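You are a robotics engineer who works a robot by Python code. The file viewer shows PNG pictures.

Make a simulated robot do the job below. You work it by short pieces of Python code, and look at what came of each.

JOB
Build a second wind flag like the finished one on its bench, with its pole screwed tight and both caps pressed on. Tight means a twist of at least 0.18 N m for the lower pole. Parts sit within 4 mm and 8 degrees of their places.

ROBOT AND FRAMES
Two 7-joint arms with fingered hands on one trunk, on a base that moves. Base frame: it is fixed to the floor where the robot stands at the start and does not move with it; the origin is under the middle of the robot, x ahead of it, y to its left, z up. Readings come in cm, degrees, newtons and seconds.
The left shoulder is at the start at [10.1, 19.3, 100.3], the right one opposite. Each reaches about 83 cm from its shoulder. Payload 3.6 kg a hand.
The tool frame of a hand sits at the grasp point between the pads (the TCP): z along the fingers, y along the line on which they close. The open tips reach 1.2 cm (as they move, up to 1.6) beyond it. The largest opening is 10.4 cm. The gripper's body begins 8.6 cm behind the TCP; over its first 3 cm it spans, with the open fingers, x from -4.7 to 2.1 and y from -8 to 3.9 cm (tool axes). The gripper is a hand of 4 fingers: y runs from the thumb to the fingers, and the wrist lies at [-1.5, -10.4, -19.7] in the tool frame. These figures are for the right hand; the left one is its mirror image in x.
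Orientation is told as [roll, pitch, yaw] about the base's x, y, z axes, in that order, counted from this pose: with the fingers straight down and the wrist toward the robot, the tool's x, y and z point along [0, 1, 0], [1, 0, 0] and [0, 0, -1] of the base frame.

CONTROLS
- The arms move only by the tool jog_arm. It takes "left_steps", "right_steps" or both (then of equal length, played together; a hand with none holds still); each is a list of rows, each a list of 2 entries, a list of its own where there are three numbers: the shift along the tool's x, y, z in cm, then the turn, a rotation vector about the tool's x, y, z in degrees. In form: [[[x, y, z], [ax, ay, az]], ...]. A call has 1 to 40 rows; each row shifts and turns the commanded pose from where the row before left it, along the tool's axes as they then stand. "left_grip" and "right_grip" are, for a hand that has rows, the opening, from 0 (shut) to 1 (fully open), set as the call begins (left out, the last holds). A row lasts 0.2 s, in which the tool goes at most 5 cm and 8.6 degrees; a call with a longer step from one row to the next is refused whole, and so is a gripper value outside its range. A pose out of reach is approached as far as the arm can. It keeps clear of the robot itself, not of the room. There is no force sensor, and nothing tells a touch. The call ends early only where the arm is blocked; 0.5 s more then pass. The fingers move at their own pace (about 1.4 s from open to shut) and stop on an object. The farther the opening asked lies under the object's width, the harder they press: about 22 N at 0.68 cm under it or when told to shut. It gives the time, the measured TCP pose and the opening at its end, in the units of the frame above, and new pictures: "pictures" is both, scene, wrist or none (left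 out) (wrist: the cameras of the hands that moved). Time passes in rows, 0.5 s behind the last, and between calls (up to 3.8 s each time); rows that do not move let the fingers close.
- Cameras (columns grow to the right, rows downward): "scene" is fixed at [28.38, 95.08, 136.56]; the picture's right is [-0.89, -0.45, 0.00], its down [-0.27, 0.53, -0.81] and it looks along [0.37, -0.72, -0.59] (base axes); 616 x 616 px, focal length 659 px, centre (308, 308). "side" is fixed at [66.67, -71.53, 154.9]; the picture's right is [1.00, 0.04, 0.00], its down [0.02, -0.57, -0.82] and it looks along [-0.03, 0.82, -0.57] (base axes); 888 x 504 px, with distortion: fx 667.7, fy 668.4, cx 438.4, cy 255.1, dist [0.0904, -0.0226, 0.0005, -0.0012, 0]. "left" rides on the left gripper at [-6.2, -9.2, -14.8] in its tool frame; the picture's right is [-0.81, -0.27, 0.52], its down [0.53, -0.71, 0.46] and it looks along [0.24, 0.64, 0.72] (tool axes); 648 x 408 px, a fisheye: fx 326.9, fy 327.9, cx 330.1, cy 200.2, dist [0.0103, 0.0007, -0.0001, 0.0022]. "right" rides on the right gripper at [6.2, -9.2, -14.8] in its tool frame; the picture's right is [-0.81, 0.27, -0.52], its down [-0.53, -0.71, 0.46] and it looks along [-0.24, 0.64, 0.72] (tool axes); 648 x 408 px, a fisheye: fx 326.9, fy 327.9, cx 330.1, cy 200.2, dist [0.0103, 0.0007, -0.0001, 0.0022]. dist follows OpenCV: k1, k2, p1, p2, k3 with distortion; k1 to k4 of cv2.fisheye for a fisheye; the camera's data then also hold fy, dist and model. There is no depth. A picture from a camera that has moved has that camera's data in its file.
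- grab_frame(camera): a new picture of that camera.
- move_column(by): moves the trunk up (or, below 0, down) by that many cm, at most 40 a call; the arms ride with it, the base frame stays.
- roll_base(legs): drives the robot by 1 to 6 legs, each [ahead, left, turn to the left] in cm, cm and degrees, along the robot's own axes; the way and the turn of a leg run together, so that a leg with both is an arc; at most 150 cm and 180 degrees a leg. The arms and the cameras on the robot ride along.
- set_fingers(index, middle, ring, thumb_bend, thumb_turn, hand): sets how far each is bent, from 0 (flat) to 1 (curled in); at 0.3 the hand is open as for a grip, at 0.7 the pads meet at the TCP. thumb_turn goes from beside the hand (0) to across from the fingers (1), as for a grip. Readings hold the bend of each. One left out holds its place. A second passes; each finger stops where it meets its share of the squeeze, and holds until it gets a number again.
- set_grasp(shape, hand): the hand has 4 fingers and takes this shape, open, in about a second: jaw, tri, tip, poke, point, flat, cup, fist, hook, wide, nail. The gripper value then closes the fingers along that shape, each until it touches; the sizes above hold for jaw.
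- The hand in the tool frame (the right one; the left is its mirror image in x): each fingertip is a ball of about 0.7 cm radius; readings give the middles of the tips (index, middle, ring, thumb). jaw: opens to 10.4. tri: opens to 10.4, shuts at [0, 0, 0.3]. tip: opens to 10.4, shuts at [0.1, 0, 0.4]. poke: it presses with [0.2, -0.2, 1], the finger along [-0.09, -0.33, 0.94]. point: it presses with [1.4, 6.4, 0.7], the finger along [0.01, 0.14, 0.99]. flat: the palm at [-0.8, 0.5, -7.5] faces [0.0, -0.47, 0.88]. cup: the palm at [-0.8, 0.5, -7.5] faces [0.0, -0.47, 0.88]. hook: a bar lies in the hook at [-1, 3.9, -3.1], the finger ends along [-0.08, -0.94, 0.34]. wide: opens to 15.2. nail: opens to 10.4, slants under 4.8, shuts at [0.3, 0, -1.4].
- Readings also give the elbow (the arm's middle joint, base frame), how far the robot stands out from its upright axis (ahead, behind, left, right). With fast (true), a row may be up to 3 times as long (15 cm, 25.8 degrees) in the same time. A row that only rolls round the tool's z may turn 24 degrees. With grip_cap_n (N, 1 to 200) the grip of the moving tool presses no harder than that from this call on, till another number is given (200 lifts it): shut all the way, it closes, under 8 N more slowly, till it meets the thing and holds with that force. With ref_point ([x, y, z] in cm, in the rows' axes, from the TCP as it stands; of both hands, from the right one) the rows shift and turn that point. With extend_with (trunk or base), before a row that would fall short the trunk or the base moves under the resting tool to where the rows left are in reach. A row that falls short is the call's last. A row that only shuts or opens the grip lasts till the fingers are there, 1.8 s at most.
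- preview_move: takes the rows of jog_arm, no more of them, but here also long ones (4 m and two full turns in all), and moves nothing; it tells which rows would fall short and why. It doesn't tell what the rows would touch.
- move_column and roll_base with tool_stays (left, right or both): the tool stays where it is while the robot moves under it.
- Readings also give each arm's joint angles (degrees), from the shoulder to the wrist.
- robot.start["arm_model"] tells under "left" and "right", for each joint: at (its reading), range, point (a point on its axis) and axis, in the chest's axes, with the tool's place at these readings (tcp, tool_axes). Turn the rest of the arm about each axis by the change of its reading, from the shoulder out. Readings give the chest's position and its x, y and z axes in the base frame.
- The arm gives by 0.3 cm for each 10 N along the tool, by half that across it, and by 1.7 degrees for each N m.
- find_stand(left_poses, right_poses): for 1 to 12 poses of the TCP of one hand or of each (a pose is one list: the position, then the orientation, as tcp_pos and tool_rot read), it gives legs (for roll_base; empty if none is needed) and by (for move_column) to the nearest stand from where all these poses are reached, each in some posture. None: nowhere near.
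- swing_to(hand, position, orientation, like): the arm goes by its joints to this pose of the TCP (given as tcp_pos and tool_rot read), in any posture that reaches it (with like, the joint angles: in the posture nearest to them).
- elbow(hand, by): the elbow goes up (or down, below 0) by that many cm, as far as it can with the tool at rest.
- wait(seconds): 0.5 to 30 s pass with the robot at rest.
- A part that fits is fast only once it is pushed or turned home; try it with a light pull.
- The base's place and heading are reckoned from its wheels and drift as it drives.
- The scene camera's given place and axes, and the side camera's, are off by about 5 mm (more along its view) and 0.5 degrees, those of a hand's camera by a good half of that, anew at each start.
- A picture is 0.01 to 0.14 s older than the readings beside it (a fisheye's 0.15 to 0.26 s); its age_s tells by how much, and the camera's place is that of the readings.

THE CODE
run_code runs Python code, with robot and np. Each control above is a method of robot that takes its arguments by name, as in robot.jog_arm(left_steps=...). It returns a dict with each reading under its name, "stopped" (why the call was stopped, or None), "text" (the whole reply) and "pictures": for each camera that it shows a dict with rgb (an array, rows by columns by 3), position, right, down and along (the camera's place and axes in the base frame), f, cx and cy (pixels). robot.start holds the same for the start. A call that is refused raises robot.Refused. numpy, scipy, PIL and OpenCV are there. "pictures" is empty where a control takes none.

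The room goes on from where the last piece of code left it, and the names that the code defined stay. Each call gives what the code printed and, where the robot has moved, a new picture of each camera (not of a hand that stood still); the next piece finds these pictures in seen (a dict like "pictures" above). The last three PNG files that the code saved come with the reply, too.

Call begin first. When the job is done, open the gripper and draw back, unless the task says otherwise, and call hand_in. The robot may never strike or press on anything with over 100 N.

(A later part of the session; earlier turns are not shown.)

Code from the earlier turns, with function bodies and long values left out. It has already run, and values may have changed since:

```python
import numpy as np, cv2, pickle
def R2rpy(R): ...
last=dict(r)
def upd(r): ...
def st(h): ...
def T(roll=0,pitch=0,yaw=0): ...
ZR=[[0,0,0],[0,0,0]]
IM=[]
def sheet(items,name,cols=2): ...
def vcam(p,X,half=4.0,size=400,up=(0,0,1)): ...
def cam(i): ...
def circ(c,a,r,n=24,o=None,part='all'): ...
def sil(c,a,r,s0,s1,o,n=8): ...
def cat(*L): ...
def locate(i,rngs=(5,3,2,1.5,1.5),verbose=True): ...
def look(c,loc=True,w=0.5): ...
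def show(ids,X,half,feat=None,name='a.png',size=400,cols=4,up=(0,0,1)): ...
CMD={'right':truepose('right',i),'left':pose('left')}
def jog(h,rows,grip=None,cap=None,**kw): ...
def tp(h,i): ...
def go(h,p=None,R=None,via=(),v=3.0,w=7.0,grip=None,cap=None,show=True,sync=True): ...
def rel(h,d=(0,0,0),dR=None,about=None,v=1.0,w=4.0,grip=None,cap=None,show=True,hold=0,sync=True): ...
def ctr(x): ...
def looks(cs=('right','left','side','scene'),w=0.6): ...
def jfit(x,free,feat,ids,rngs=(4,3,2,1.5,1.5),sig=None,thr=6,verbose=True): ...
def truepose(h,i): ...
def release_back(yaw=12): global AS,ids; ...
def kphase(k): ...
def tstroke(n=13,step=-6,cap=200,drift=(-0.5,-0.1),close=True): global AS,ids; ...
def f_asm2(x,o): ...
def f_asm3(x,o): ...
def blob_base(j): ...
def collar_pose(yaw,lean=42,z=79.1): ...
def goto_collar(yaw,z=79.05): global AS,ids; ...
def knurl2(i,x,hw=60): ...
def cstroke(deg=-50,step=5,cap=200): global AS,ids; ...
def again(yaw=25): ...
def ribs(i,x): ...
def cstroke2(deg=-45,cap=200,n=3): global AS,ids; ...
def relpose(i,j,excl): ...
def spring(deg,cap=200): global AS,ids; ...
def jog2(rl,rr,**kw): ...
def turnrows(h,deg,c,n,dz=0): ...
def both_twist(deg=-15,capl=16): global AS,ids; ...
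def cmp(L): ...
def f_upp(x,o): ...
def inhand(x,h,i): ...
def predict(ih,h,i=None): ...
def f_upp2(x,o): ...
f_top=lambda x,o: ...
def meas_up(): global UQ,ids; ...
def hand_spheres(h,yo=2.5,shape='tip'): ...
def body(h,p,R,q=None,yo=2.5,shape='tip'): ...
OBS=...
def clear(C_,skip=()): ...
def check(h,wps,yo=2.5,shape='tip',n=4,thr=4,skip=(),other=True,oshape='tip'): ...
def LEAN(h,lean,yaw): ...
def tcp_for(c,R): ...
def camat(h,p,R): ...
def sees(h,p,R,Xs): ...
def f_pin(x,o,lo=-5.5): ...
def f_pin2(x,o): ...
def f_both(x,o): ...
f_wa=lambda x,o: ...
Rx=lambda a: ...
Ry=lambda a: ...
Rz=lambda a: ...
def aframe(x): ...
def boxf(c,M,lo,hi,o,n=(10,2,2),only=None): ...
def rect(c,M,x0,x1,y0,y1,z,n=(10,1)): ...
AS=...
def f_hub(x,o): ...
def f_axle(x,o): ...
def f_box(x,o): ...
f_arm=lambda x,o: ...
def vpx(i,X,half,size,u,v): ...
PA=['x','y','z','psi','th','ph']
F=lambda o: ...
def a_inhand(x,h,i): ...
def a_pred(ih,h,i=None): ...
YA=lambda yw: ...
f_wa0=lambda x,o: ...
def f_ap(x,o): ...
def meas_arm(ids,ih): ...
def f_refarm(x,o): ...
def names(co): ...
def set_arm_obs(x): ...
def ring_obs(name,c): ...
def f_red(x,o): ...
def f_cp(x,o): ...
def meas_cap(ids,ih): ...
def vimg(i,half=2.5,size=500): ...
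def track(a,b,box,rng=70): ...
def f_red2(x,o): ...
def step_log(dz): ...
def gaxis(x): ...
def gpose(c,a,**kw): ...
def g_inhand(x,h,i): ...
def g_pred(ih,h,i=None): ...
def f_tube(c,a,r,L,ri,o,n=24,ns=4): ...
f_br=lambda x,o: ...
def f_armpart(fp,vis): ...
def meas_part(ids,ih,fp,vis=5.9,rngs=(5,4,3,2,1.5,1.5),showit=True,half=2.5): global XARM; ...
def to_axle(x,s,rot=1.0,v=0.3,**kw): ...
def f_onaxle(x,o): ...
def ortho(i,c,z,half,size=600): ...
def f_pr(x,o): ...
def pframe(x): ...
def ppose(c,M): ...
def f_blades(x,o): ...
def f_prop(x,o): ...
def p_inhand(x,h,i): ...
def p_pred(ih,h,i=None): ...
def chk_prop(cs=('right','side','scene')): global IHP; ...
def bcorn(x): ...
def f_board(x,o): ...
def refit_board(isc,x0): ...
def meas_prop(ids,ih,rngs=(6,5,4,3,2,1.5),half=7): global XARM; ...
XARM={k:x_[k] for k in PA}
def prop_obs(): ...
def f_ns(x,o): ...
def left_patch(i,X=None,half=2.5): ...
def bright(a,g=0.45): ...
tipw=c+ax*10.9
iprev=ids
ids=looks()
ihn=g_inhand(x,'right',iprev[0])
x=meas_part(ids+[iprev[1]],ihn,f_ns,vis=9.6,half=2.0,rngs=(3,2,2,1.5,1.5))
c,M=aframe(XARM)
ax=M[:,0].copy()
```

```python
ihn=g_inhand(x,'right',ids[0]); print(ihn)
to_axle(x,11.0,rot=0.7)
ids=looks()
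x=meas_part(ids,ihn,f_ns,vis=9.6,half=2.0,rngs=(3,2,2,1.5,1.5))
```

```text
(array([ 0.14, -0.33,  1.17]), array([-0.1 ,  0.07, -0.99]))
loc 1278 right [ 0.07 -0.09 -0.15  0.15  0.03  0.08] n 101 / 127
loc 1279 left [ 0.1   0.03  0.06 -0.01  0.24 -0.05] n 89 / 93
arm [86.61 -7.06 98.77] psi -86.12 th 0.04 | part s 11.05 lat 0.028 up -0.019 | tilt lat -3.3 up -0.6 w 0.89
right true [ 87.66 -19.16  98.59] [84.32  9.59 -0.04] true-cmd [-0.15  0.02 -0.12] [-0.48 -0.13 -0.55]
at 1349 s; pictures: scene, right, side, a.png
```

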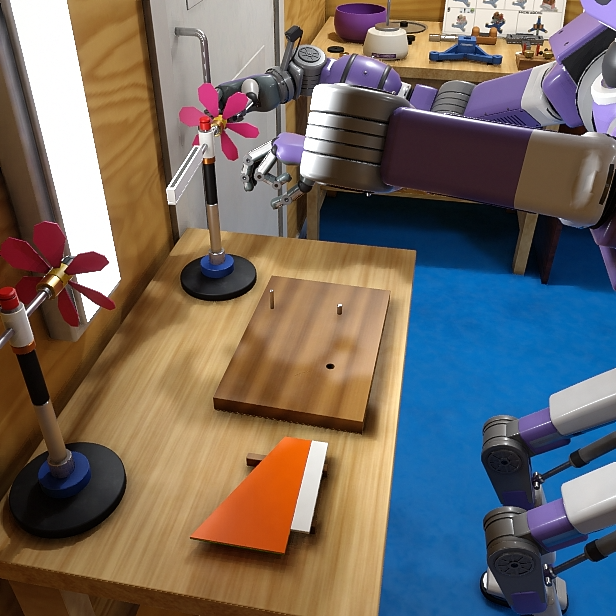

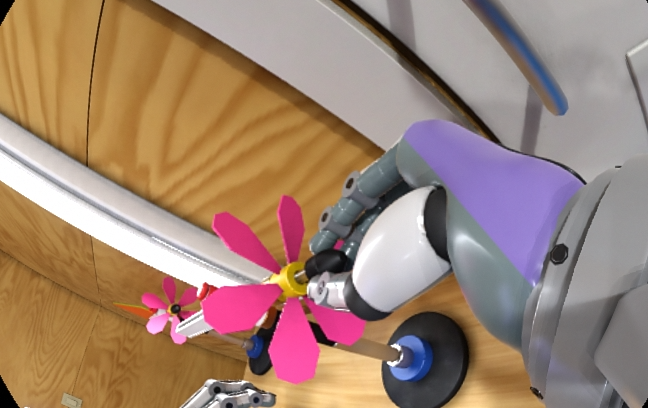

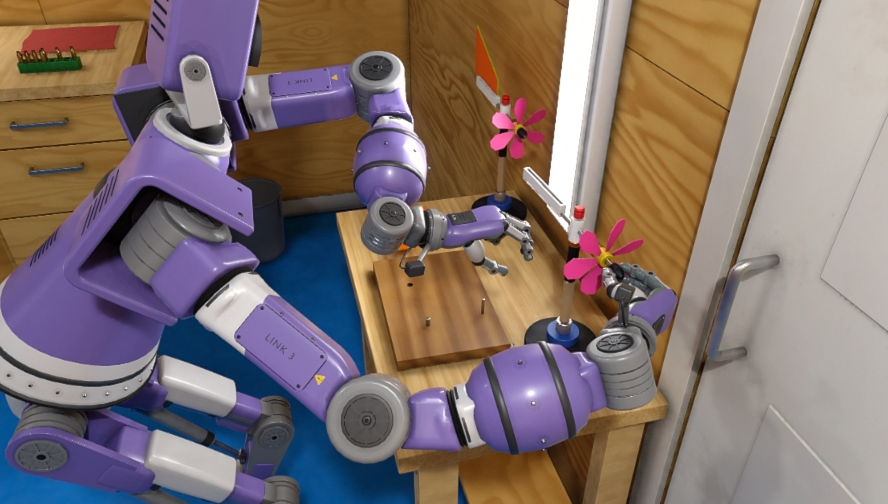

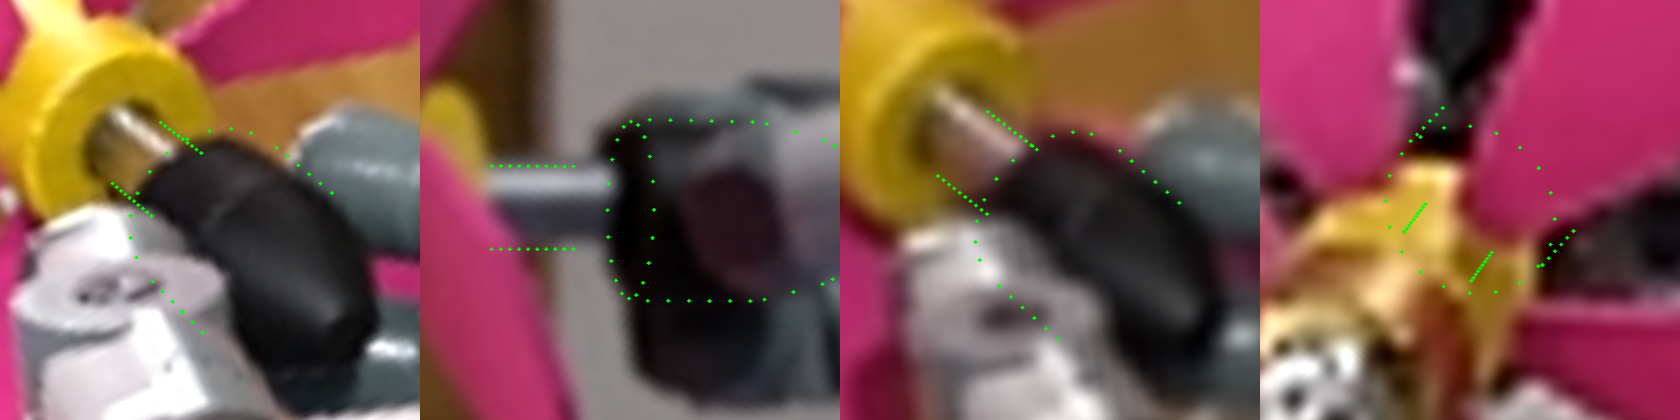

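```python
c,M=aframe(XARM); ax=M[:,0].copy()
iref=ids[1]; Xw=c+np.array([0,0,2.2]); Aref=left_patch(iref,Xw)
def adv(d,n,dz=0):
    L=[]
    for k in range(n):
        rel('right',-ax*d+np.array([0,0,dz if k==0 else 0]),v=0.2,show=False,sync=False,hold=1)
        i=look('left',loc=False); IM[i]['e']=IM[iref]['e']; B=left_patch(i,Xw); t=track(Aref,B,(100,60,400,400),rng=25)
        print(k,t,last['right_gripper_width']); L.append(left_patch(i,c+ax*10.2))
        if abs(t[0])>0.09: break
    sheet(L,'b.png',4)
adv(0.2,4,0.05)
ids=looks()
x=meas_part(ids,ihn,f_ns,vis=9.6,half=2.0,rngs=(3,2,2,1.5,1.5))
```

```text
0 [-0.    0.01] 0.89
1 [-0. -0.] 0.89
2 [-0.  0.] 0.89
3 [0.02 0.  ] 0.89
loc 1286 right [ 0.05 -0.07 -0.14  0.17 -0.03  0.19] n 109 / 133
loc 1287 left [ 0.1   0.02  0.08 -0.02  0.25 -0.05] n 89 / 93
arm [86.64 -7.06 98.83] psi -86.50 th 0.23 | part s 10.17 lat 0.100 up -0.112 | tilt lat 1.1 up -1.2 w 0.89
right true [ 87.69 -18.36  98.6 ] [84.35  9.68  0.02] true-cmd [-0.07  0.03 -0.16] [-0.45 -0.03 -0.5 ]
at 1356 s; pictures: scene, right, side, b.png, a.png
```

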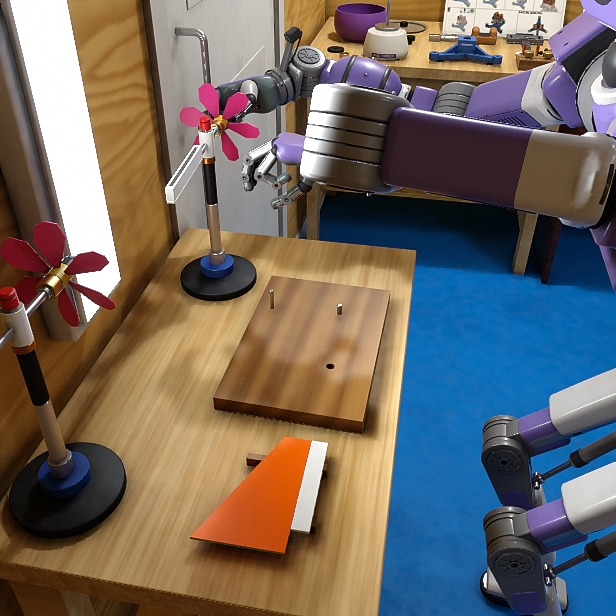

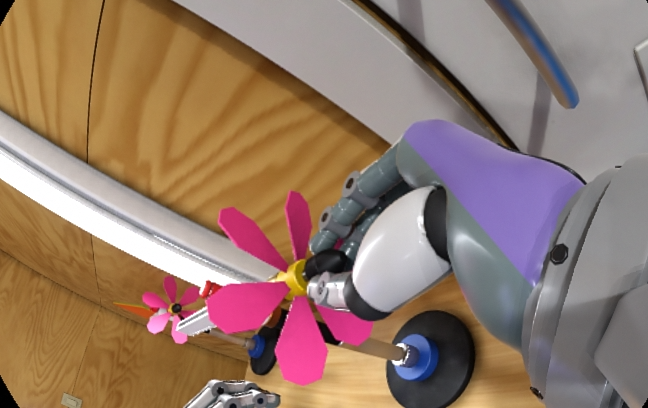

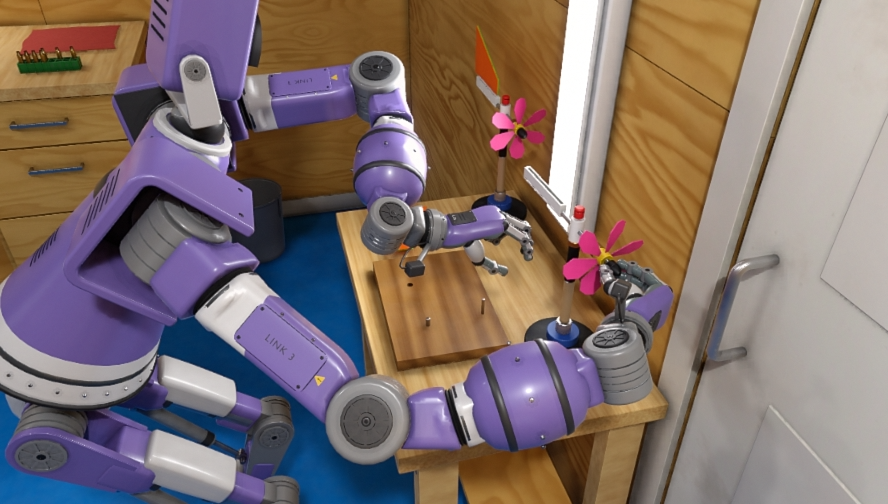

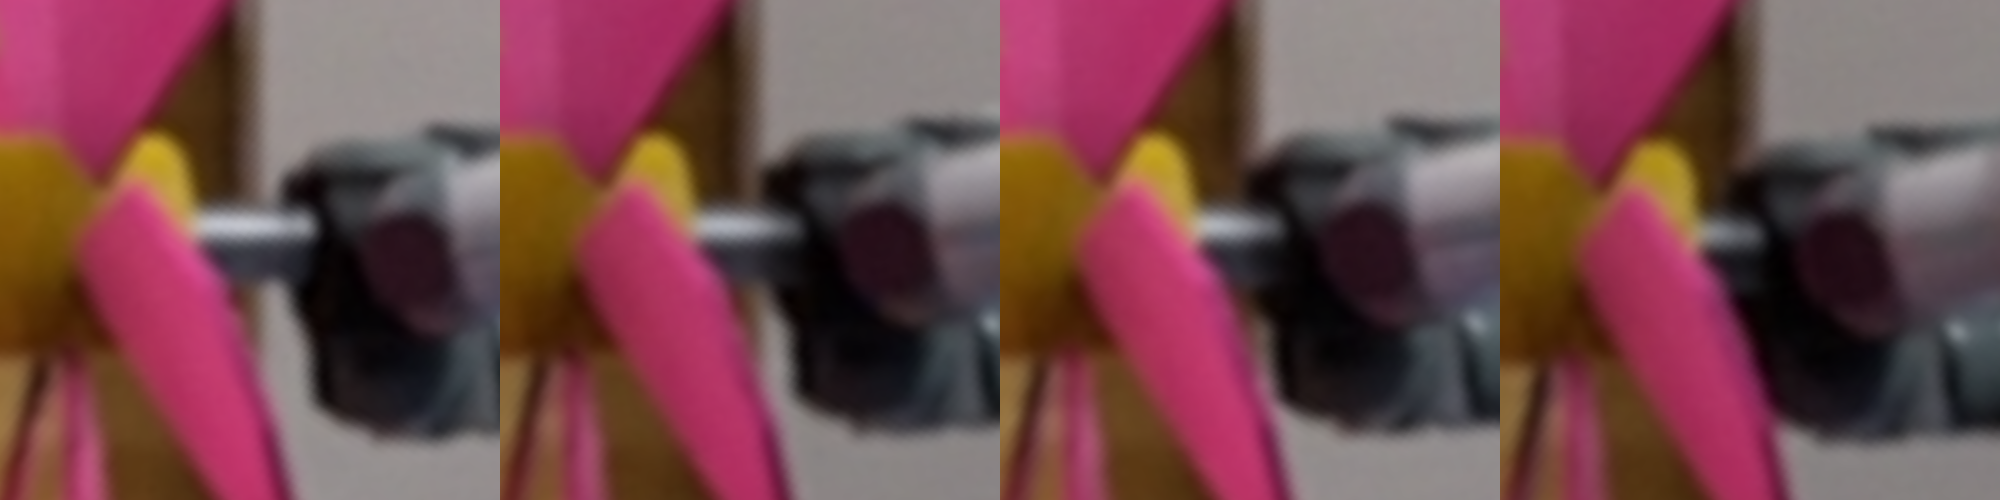

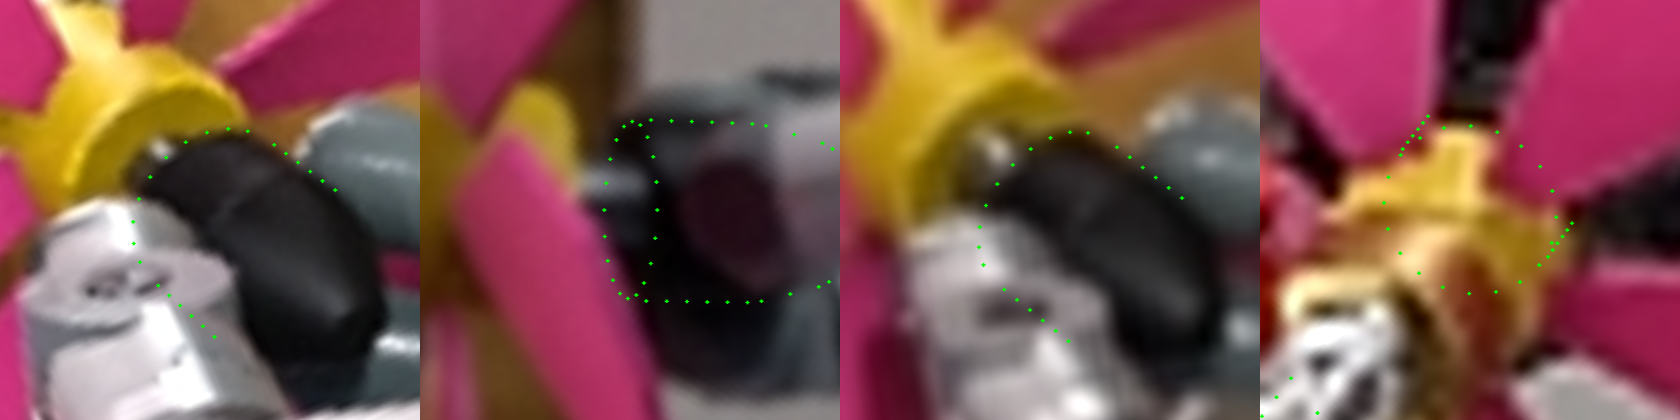

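```python
c,M=aframe(XARM); ax=M[:,0].copy()
adv(0.18,4,0.08)
ids=looks()
x=meas_part(ids,ihn,f_ns,vis=9.6,half=2.5,rngs=(3,2,2,1.5,1.5))
```

```text
0 [-0. -0.] 0.86
1 [0.   0.01] 0.86
2 [-0. -0.] 0.86
3 [-0.01  0.02] 0.86
loc 1294 right [ 0.1  -0.1  -0.15  0.22  0.04  0.04] n 114 / 139
loc 1295 left [ 0.1   0.03  0.08 -0.01  0.26 -0.06] n 89 / 95
arm [86.62 -7.04 98.82] psi -85.66 th -0.26 | part s 9.48 lat -0.061 up -0.107 | tilt lat -3.1 up 0.2 w 0.79
right true [ 87.5  -17.69  98.69] [84.26  9.05  0.11] true-cmd [-0.22 -0.02 -0.15] [-0.54 -0.67 -0.4 ]
at 1360 s; pictures: scene, right, side, b.png, a.png
```

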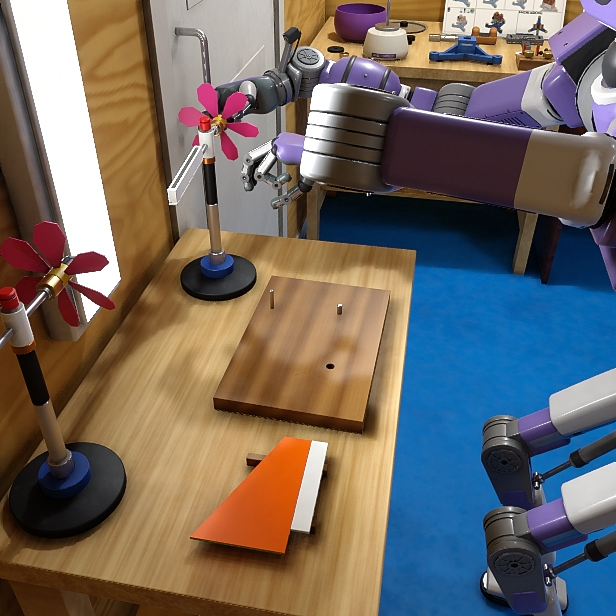

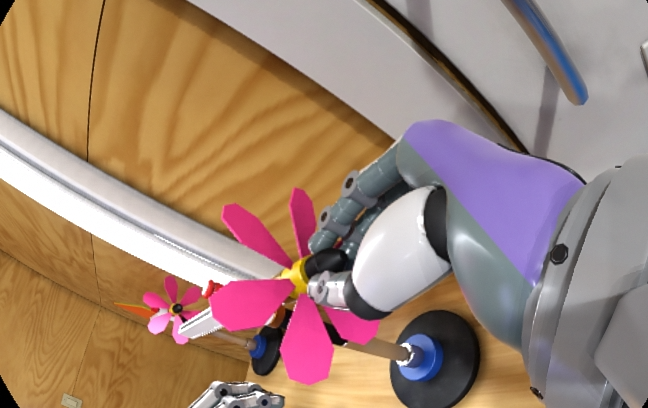

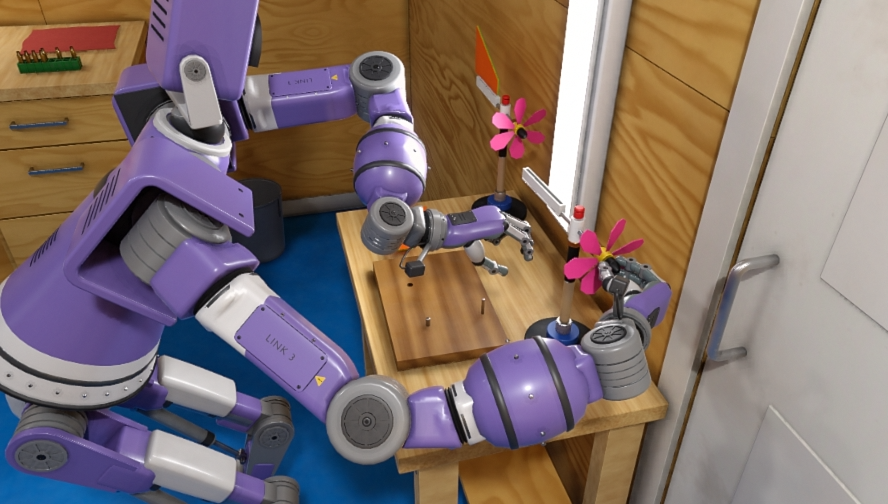

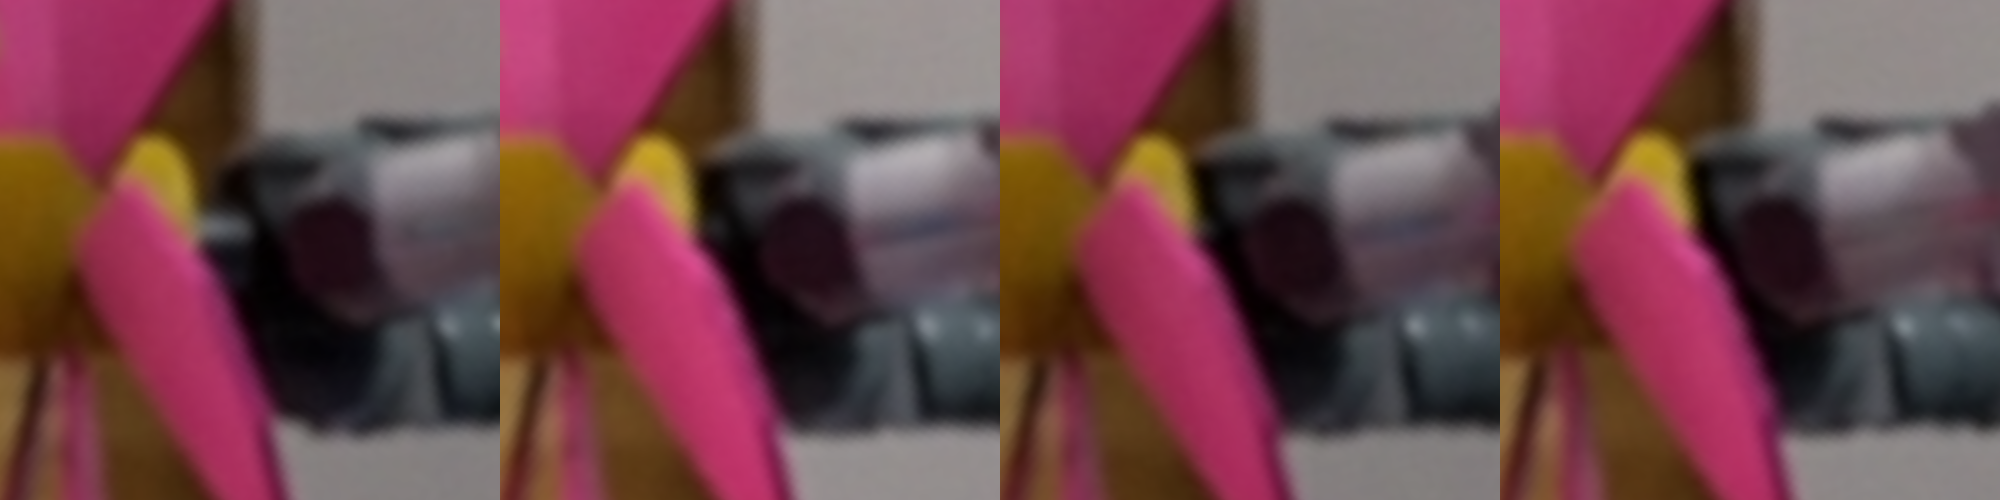

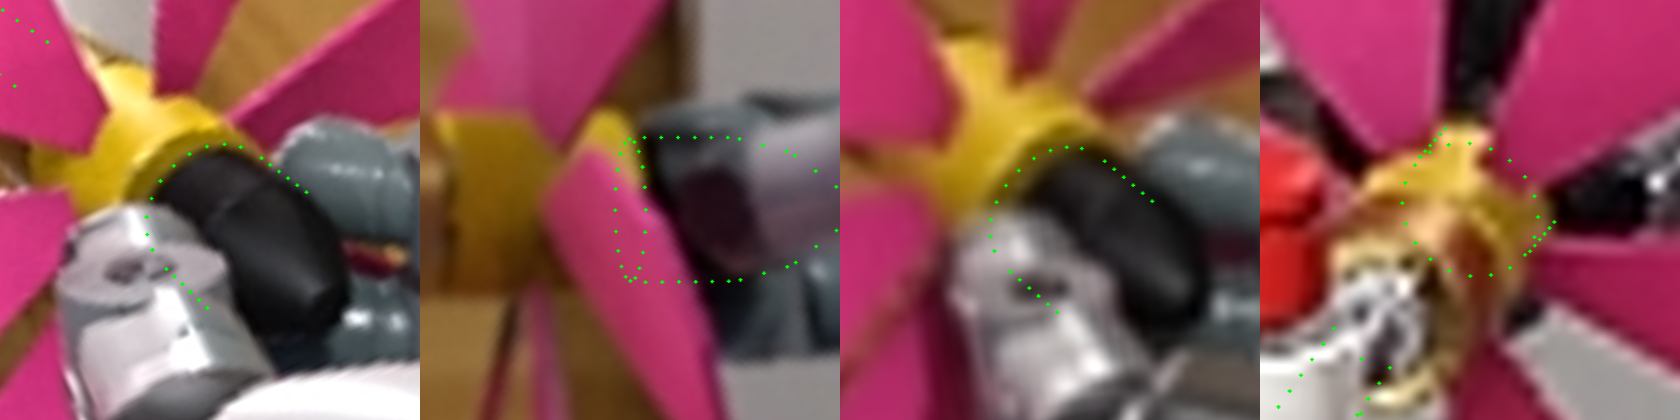

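```python
for k in ['rp0','rp4','refaxle','lamp','handle','handle2','handle3','vane','refvane']: print(k,OBS[k])
# orientation used for the red cap press
for i in range(len(IM)):
    if IM[i]['cam']=='right':
        try:
            p,R=truepose('right',i)
        except Exception as e: continue
        if np.linalg.norm(p-np.array([86.65,-7.1,103.4]))<1.0 and i>900: print(i,p,R2rpy(R))
```

```text
rp0 ('cap', [np.float64(96.57000000000001), 30.9, np.float64(98.85)], [np.float64(94.90050865276332), 30.9, np.float64(102.88050865276331)], 1.0)
rp4 ('cap', [np.float64(85.17), 30.9, np.float64(98.85)], [np.float64(86.83949134723669), 30.9, np.float64(94.81949134723668)], 1.0)
refaxle ('cap', [90.87, 27.2, 98.8], [90.87, 39, 98.8], 1.1)
lamp ('box', [94.5, 9.8, 83.4], [100, 23.5, 160])
handle ('cap', [94.6, -33.1, 93], [94.6, -33.1, 108.3], 0.7)
handle2 ('cap', [94.6, -33.1, 93.2], [100, -33.1, 93.2], 0.7)
handle3 ('cap', [94.6, -33.1, 108.1], [100, -33.1, 108.1], 0.7)
vane ('box', [63, 29, 74], [75, 45, 76.2])
refvane ('box', [86, 42, 97], [92, 60, 113])
976 [ 86.84  -6.66 103.97] [ -1.12   2.15 -30.04]
at 1360 s; pictures: none, as the robot has not moved
```

```python
for psi in (-85.7,-90):
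    a_=np.array([np.cos(np.radians(psi)),np.sin(np.radians(psi)),0]); tl=c-a_*19.05
    for yw in (0,10):
        Rl=Rz(psi+90+yw)@T(roll=-90); pl=tl-a_*2.5
        print('psi',psi,'yw',yw,'z',Rl[:,2].round(2))
        check('left',[((74,4,97),T(pitch=-20,roll=-30)),((74,13,99),Rz(5)@T(roll=-80)),(pl,Rl)],yo=1.5,thr=5,skip=('tail',))
```

```text
psi -85.7 yw 0 z [ 0.07 -1.   -0.  ]
[74.  4. 97.] q [ 132.   43. -104.  132.   25.  -60.  118.] err 0.01 {}
[74. 13. 99.] q [ 93.  70. -75. 123.  14.  -5. 145.] err 0.03 {}
[85.03 14.43 98.83] q [ 96.  55. -76.  92.  16.  14. 148.] err 0.01 {'rp3': (2.9, 21), 'rp4': (2.9, 21), 'refaxle': (2.2, 17), 'rp2': (3.9, 4), 'rp5': (3.9, 17)}
psi -85.7 yw 10 z [ 0.25 -0.97 -0.  ]
[74.  4. 97.] q [ 132.   43. -104.  132.   25.  -60.  118.] err 0.01 {}
[74. 13. 99.] q [ 93.  70. -75. 123.  14.  -5. 145.] err 0.03 {}
[85.03 14.43 98.83] q [ 81.  53. -58. 101.  11.  -3. 146.] err 0.01 {'rp3': (3.1, 4), 'rp4': (3.1, 17), 'refaxle': (3.9, 17), 'rp2': (4.0, 4), 'rp5': (4.0, 17)}
psi -90 yw 0 z [ 0. -1. -0.]
[74.  4. 97.] q [ 132.   43. -104.  132.   25.  -60.  118.] err 0.01 {}
[74. 13. 99.] q [ 93.  70. -75. 123.  14.  -5. 145.] err 0.03 {}
[86.64 14.49 98.83] q [103.  51. -84.  83.  15.  24. 152.] err 0.01 {'rp3': (0.4, 21), 'rp4': (0.4, 21), 'refaxle': (0.3, 17), 'rp2': (3.7, 21), 'rp5': (2.1, 21), 'lamp': (3.1, 2)}
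psi -90 yw 10 z [ 0.17 -0.98 -0.  ]
[74.  4. 97.] q [ 132.   43. -104.  132.   25.  -60.  118.] err 0.01 {}
[74. 13. 99.] q [ 93.  70. -75. 123.  14.  -5. 145.] err 0.03 {}
[86.64 14.49 98.83] q [ 90.  53. -69.  93.  15.   7. 145.] err 0.00 {'rp3': (2.9, 21), 'rp4': (2.9, 21), 'refaxle': (1.6, 17), 'rp2': (3.8, 4), 'rp5': (3.8, 17), 'lamp': (4.0, 2)}
at 1360 s; pictures: none, as the robot has not moved
```

```python
a_=ax.copy(); a_[2]=0; a_/=np.linalg.norm(a_); tl=c-a_*19.05; psi=np.degrees(np.arctan2(a_[1],a_[0])); print(psi,tl)
for ph in (-40,-20,20,40,60,80):
    for tilt in (0,10):
        Rl=Rz(psi+90)@Ry(ph)@Rz(tilt)@T(roll=-90); pl=tl-a_*1.0
        print('ph',ph,'tilt',tilt,end=' ')
        import io,contextlib
        b=io.StringIO()
        with contextlib.redirect_stdout(b):
            check('left',[((74,4,97),T(pitch=-20,roll=-30)),((75,13,100),Rl),(pl,Rl)],yo=1.5,thr=5,skip=('tail',))
        print(b.getvalue().splitlines()[-1])
```

```text
-86.49735796359928 [85.48 11.95 98.83]
ph -40 tilt 0 [85.42 12.95 98.83] q [ 73.  33. -38.  74. -12.  41. 123.] err 0.01 {'refaxle': (2.4, 17), 'rp3': (2.8, 21), 'rp4': (2.2, 21), 'rp5': (2.3, 21), 'lamp': (3.9, 15)}
ph -40 tilt 10 [85.42 12.95 98.83] q [ 61.  23. -20.  79. -27.  36. 128.] err 0.01 {'vane': (4.2, 25), 'rp3': (4.5, 17), 'rp4': (4.5, 17), 'lamp': (4.6, 10), 'refaxle': (3.3, 17), 'rp5': (4.8, 21)}
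ph -20 tilt 0 [85.42 12.95 98.83] q [ 78.  44. -51.  84.  -4.  24. 139.] err 0.01 {'refaxle': (2.2, 17), 'rp3': (3.0, 21), 'rp4': (2.9, 21), 'lamp': (4.5, 10), 'rp5': (3.6, 21)}
ph -20 tilt 10 [85.42 12.95 98.83] q [ 63.  35. -31.  92. -35.  14. 158.] err 0.00 {'rp3': (4.6, 4), 'rp4': (4.5, 17), 'lamp': (4.9, 10), 'refaxle': (3.6, 17)}
ph 20 tilt 0 [85.42 12.95 98.83] q [ 128.   52. -116.   93.   43.   14.  153.] err 0.02 {'refaxle': (2.2, 4), 'rp3': (3.1, 21), 'rp4': (3.1, 21), 'lamp': (4.5, 2)}
ph 20 tilt 10 [85.42 12.95 98.83] q [115.  56. -95. 103.  31.  -7. 158.] err 0.01 {'rp3': (4.5, 4), 'rp4': (4.6, 17), 'refaxle': (3.6, 4)}
ph 40 tilt 0 [85.42 12.95 98.83] q [108.  53. -80.  91. 121. -28.  80.] err 0.02 {'refaxle': (2.3, 4), 'rp3': (3.0, 21), 'rp4': (3.0, 21), 'lamp': (4.9, 2), 'rp2': (4.0, 21), 'rp5': (4.9, 17)}
ph 40 tilt 10 [85.42 12.95 98.83] q [121.  55. -95.  99.  93. -22. 114.] err 0.02 {'rp3': (4.5, 4), 'rp4': (4.5, 4), 'refaxle': (3.3, 4)}
ph 60 tilt 0 [85.42 12.95 98.83] q [114.  50. -83.  84. 125. -43.  95.] err 0.01 {'rp3': (2.5, 21), 'rp4': (2.8, 21), 'refaxle': (3.0, 4), 'rp1': (4.5, 23), 'rp2': (2.8, 21)}
ph 60 tilt 10 [85.42 12.95 98.83] q [120.  50. -88.  90. 109. -43. 113.] err 0.01 {'rp3': (4.5, 4), 'rp4': (4.5, 4), 'refaxle': (3.3, 4), 'rp2': (4.8, 21)}
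ph 80 tilt 0 [85.42 12.95 98.83] q [117.  44. -83.  74. 131. -60. 106.] err 0.01 {'rp2': (1.5, 21), 'rp3': (1.5, 21), 'rp1': (1.6, 23), 'rp4': (2.6, 21), 'refaxle': (3.8, 4), 'rp5': (4.9, 4)}
ph 80 tilt 10 [85.42 12.95 98.83] q [122.  43. -85.  76. 121. -63. 116.] err 0.01 {'rp3': (3.4, 21), 'rp4': (4.5, 4), 'lamp': (4.3, 23), 'refaxle': (3.4, 4), 'rp1': (4.6, 23), 'rp2': (3.4, 21)}
at 1360 s; pictures: none, as the robot has not moved
```

```python
rel('right',ax*0.04,v=0.2,show=False,sync=False)
jog('right',[ZR]*6,grip=0.22,cap=10); print(last['right_gripper_width'],last['right_fingertips'])
i1=look('right')
rel('right',ax*3.0,v=0.5,show=False,sync=False,hold=1)
ids=looks()
xn=gpose(c+ax*9.5,ax)
show([i1]+ids[:3],c+ax*10,3.0,lambda o:f_ns(xn,o),name='a.png',size=450,cols=4)
st('right')
```

```text
2.4 [[0.82, 1.89, 0.38], [-0.96, 1.89, 0.26], [-2.51, -0.68, -5.53], [0.03, -1.9, 0.33]]
loc 1298 right [ 0.06 -0.08 -0.15  0.19 -0.03  0.2 ] n 118 / 141
loc 1299 right [ 0.1  -0.03 -0.19  0.08  0.03  0.3 ] n 91 / 110
loc 1300 left [ 0.09  0.02  0.07 -0.02  0.26 -0.05] n 87 / 93
right p [ 87.93 -20.38  98.64] rpy [84.1  9.6  0.2] w 2.4 q [ 81.   41.2 -18.5  58.5 114.3 -66.3  23.7] elb [ 50.08 -34.07  96.33]
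at 1366 s; pictures: scene, right, side, a.png
```

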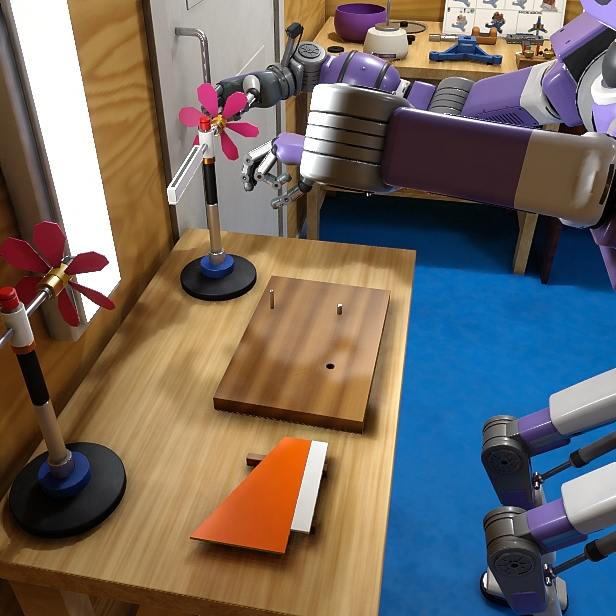

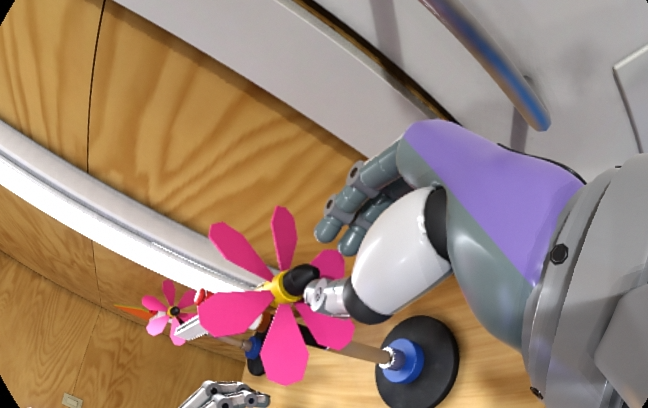

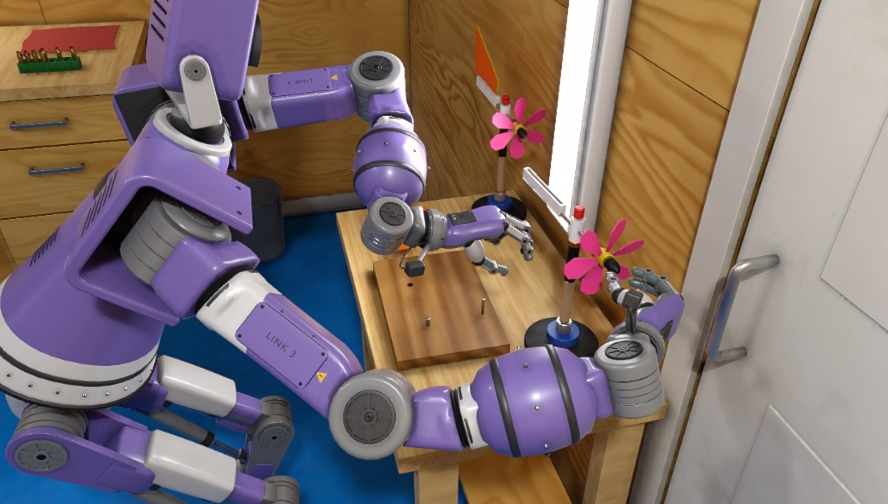

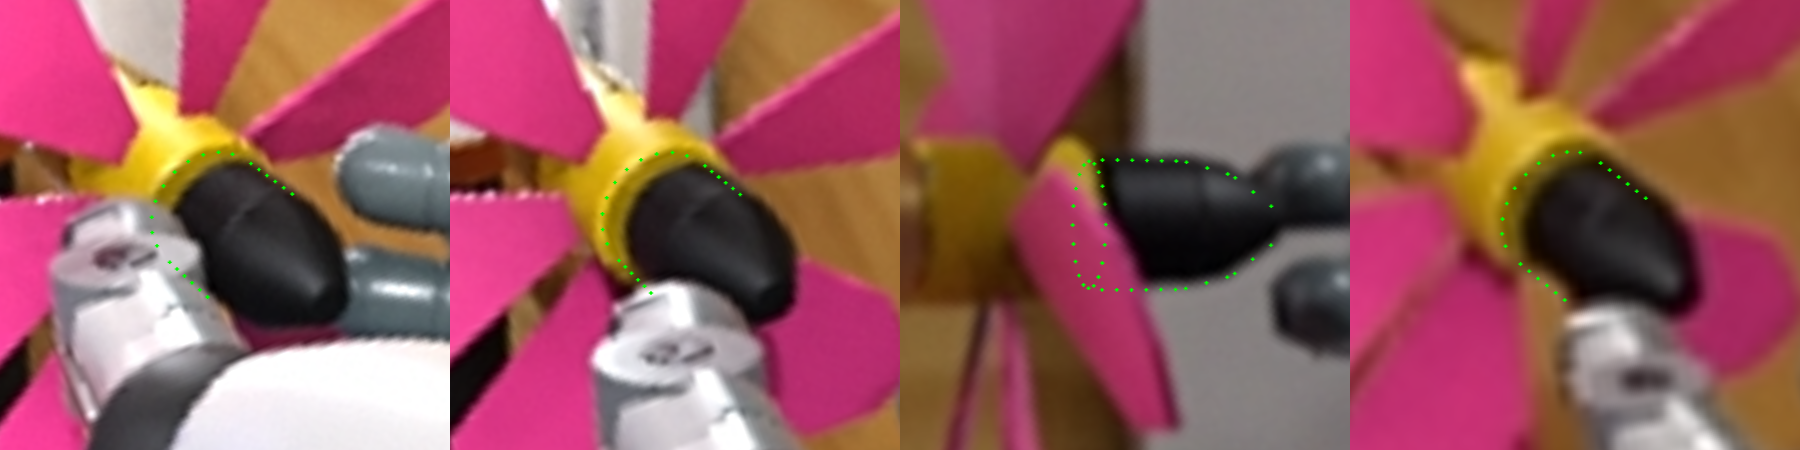

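```python
p0,Rr=CMD['right']
go('right',(81,-22.5,96.5),Rr,via=[(p0+ax*0.7+np.array([0,0,-2.5]),Rr)],v=1.0,show=False)
upd(robot.set_grasp(shape='poke',hand='right')); print(last['right_fingertips'])
upd(robot.set_grasp(shape='poke',hand='left')); print(last['left_fingertips'])
ids=looks()
def f_armnose(x,o):
    c,M=aframe(x); a=M[:,0]
    L=[f_box(x,o),sil(c,M[:,2],1.108,-1.9,1.9,o,6),sil(c,a,AS['rr'],1.8,AS['c0']-.4,o,6),sil(c,a,1.08,5.7,7.0,o,4),f_ns(gpose(c+a*x['sn'],a),o)]
    return cat(*L)
xa=dict(XARM,sn=9.6)
xa=jfit(xa,PA+['sn'],f_armnose,ids,sig=dict(x=.1,y=.1,z=.05,psi=.03,th=.01,ph=.01,sn=.2))
c,M=aframe(xa); print(c,np.degrees(xa['psi']),np.degrees(xa['th']))
show(ids,c+M[:,0]*10,3.0,lambda o:f_armnose(xa,o),name='a.png',size=450,cols=4)
```

```text
[[0.15, 0.58, 0.49], [-0.82, -0.43, -4.24], [-2.51, -0.75, -5.17], [1.07, 0.1, -3.87]]
[[-0.1, 0.69, 0.53], [0.89, -0.45, -4.16], [2.45, -0.73, -5.26], [-1.11, 0.08, -3.89]]
loc 1303 right [ 0.08 -0.05 -0.11  0.08 -0.01  0.29] n 116 / 142
loc 1304 left [ 0.11  0.04  0.07 -0.01  0.23 -0.05] n 91 / 94
{'x': 86.607, 'y': -7.075, 'z': 98.833, 'psi': -1.5, 'th': -0.002, 'ph': 0.015, 'sn': 9.421} sd 0.021 med 0.24 n 1040 / 1290
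[86.61 -7.08 98.83] -85.95681822097525 -0.0952391837291598
at 1373 s; pictures: scene, right, left, side, a.png
```

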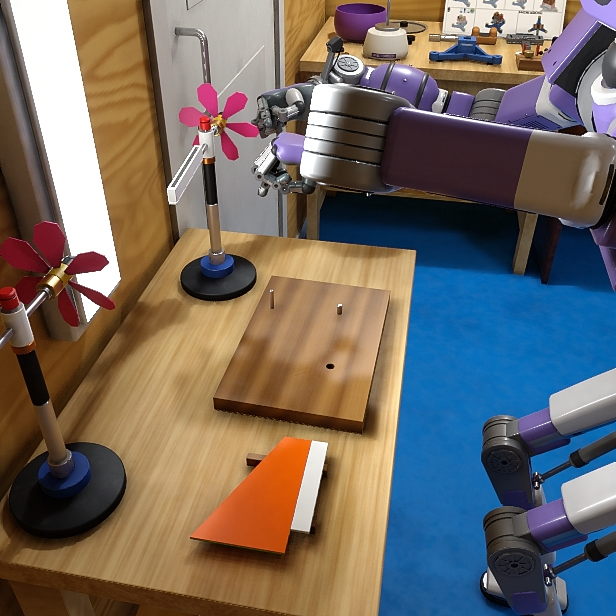

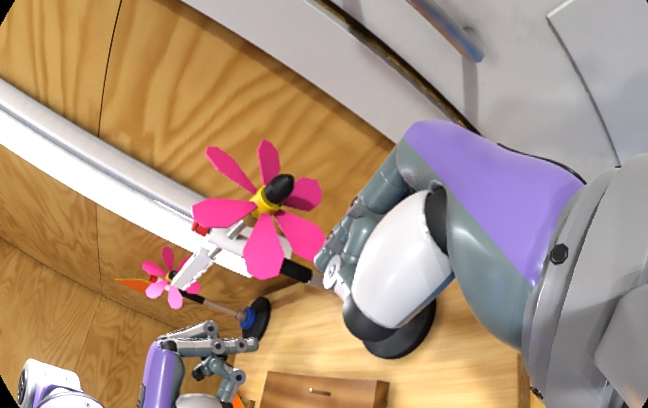

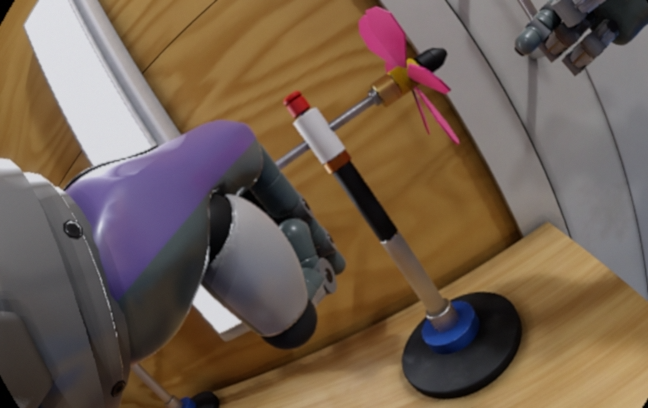

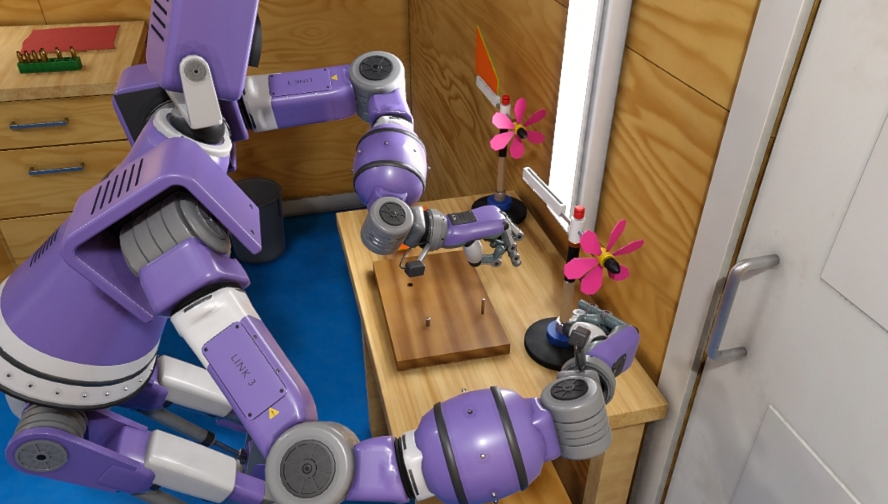

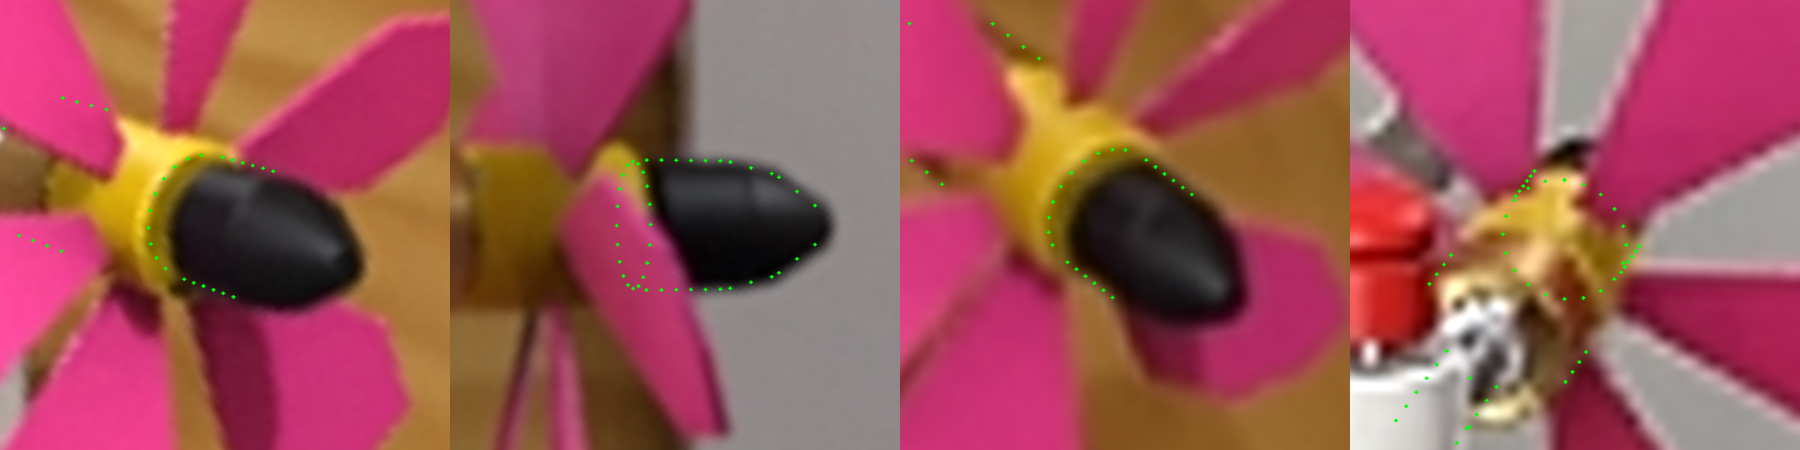

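```python
XARM={k:xa[k] for k in PA}; c,M=aframe(XARM); ax=M[:,0].copy(); set_arm_obs(XARM)
jog('right',[ZR]*6,grip=0.0,cap=200); print(last['right_fingertips'])
jog('left',[ZR]*6,grip=0.0,cap=200); print(last['left_fingertips'])
psi=np.degrees(XARM['psi'])
RP=Rz(psi+90)@Ry(10)@Rz(-3)@T(roll=90); print(RP[:,2],ax)
ftR=np.array(last['right_fingertips'][0])
pR=c+ax*13.4-RP@ftR; print(pR)
check('right',[((84,-22,98),RP),(pR,RP)],yo=0.5,thr=4)
```

```text
[[0.14, 0.13, 0.26], [-0.94, -0.39, -4.66], [-2.52, -0.75, -5.54], [0.56, -0.26, -4.13]]
[[-0.27, 0.06, 0.3], [0.88, -0.4, -4.63], [2.48, -0.74, -5.54], [-0.63, -0.25, -4.13]]
[-0.02  1.   -0.01] [ 0.07 -1.    0.  ]
[ 87.4  -20.71  98.74]
[ 84. -22.  98.] q [ 70.  45. -12.  68. 121. -65.  25.] err 0.00 {'axle': (3.5, 0)}
[ 87.4  -20.71  98.74] q [ 78.  41. -16.  59. 118. -66.  24.] err 0.00 {'axle': (1.3, 0), 'handle': (2.5, 4)}
at 1376 s; pictures: scene, side
```

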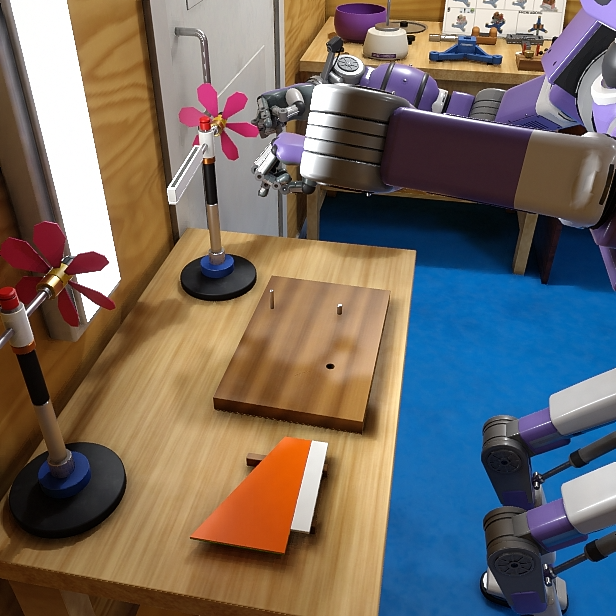

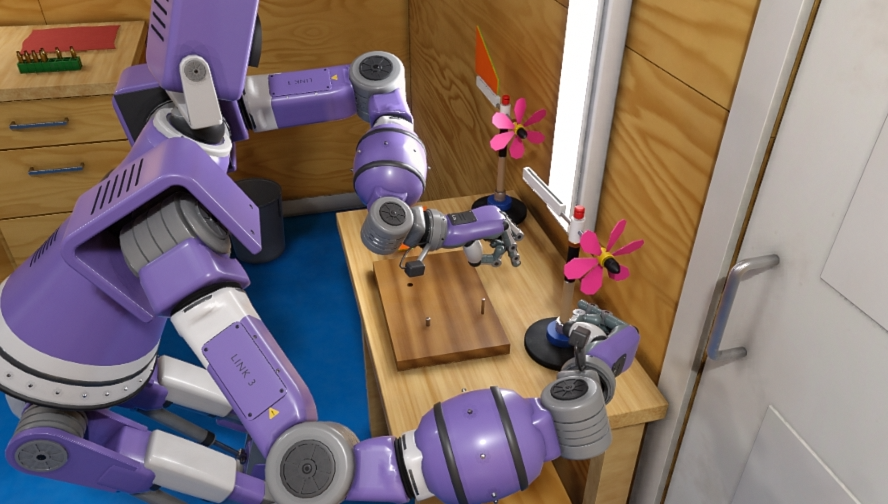

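```python
go('right',pR,RP,via=[((84,-22,98),RP),(pR+ax*0.5,RP)],v=1.0,w=3)
ids=looks()
def f_tip(x,o,r=0.58):
    X=ctr(x); d=(o-X)/np.linalg.norm(o-X); P_,T_=circ(X,d,r,28)
    k=((P_-X)@x['fd'])>-0.1; return P_[k],T_[k]
p,R=tp('right',ids[0]); ft=p+R@ftR
xt=dict(x=ft[0],y=ft[1],z=ft[2],fd=R@np.array([-.09,-.33,.94]))
print('pred',M.T@(ft-c))
show(ids,c+ax*12.4,2.2,[lambda o:f_tip(xt,o),lambda o:f_armnose(xa,o)],name='a.png',size=450,cols=4)
```

```text
right p [ 87.34 -20.46  98.4 ] rpy [89.  10.   0.9] w 0.0 q [ 78.1  40.6 -16.   58.9 117.4 -65.9  23.6] elb [ 49.17 -34.05  95.34]
loc 1307 right [ 0.1  -0.1  -0.2   0.08 -0.01  0.08] n 74 / 85
loc 1308 left [ 0.1   0.02  0.06 -0.01  0.24 -0.04] n 90 / 93
right true [ 87.43 -20.65  98.47] [89.14  9.99  0.65] true-cmd [ 0.02  0.05 -0.27] [-0.32  0.   -0.29]
pred [13.35  0.02 -0.27]
at 1379 s; pictures: scene, right, side, a.png
```

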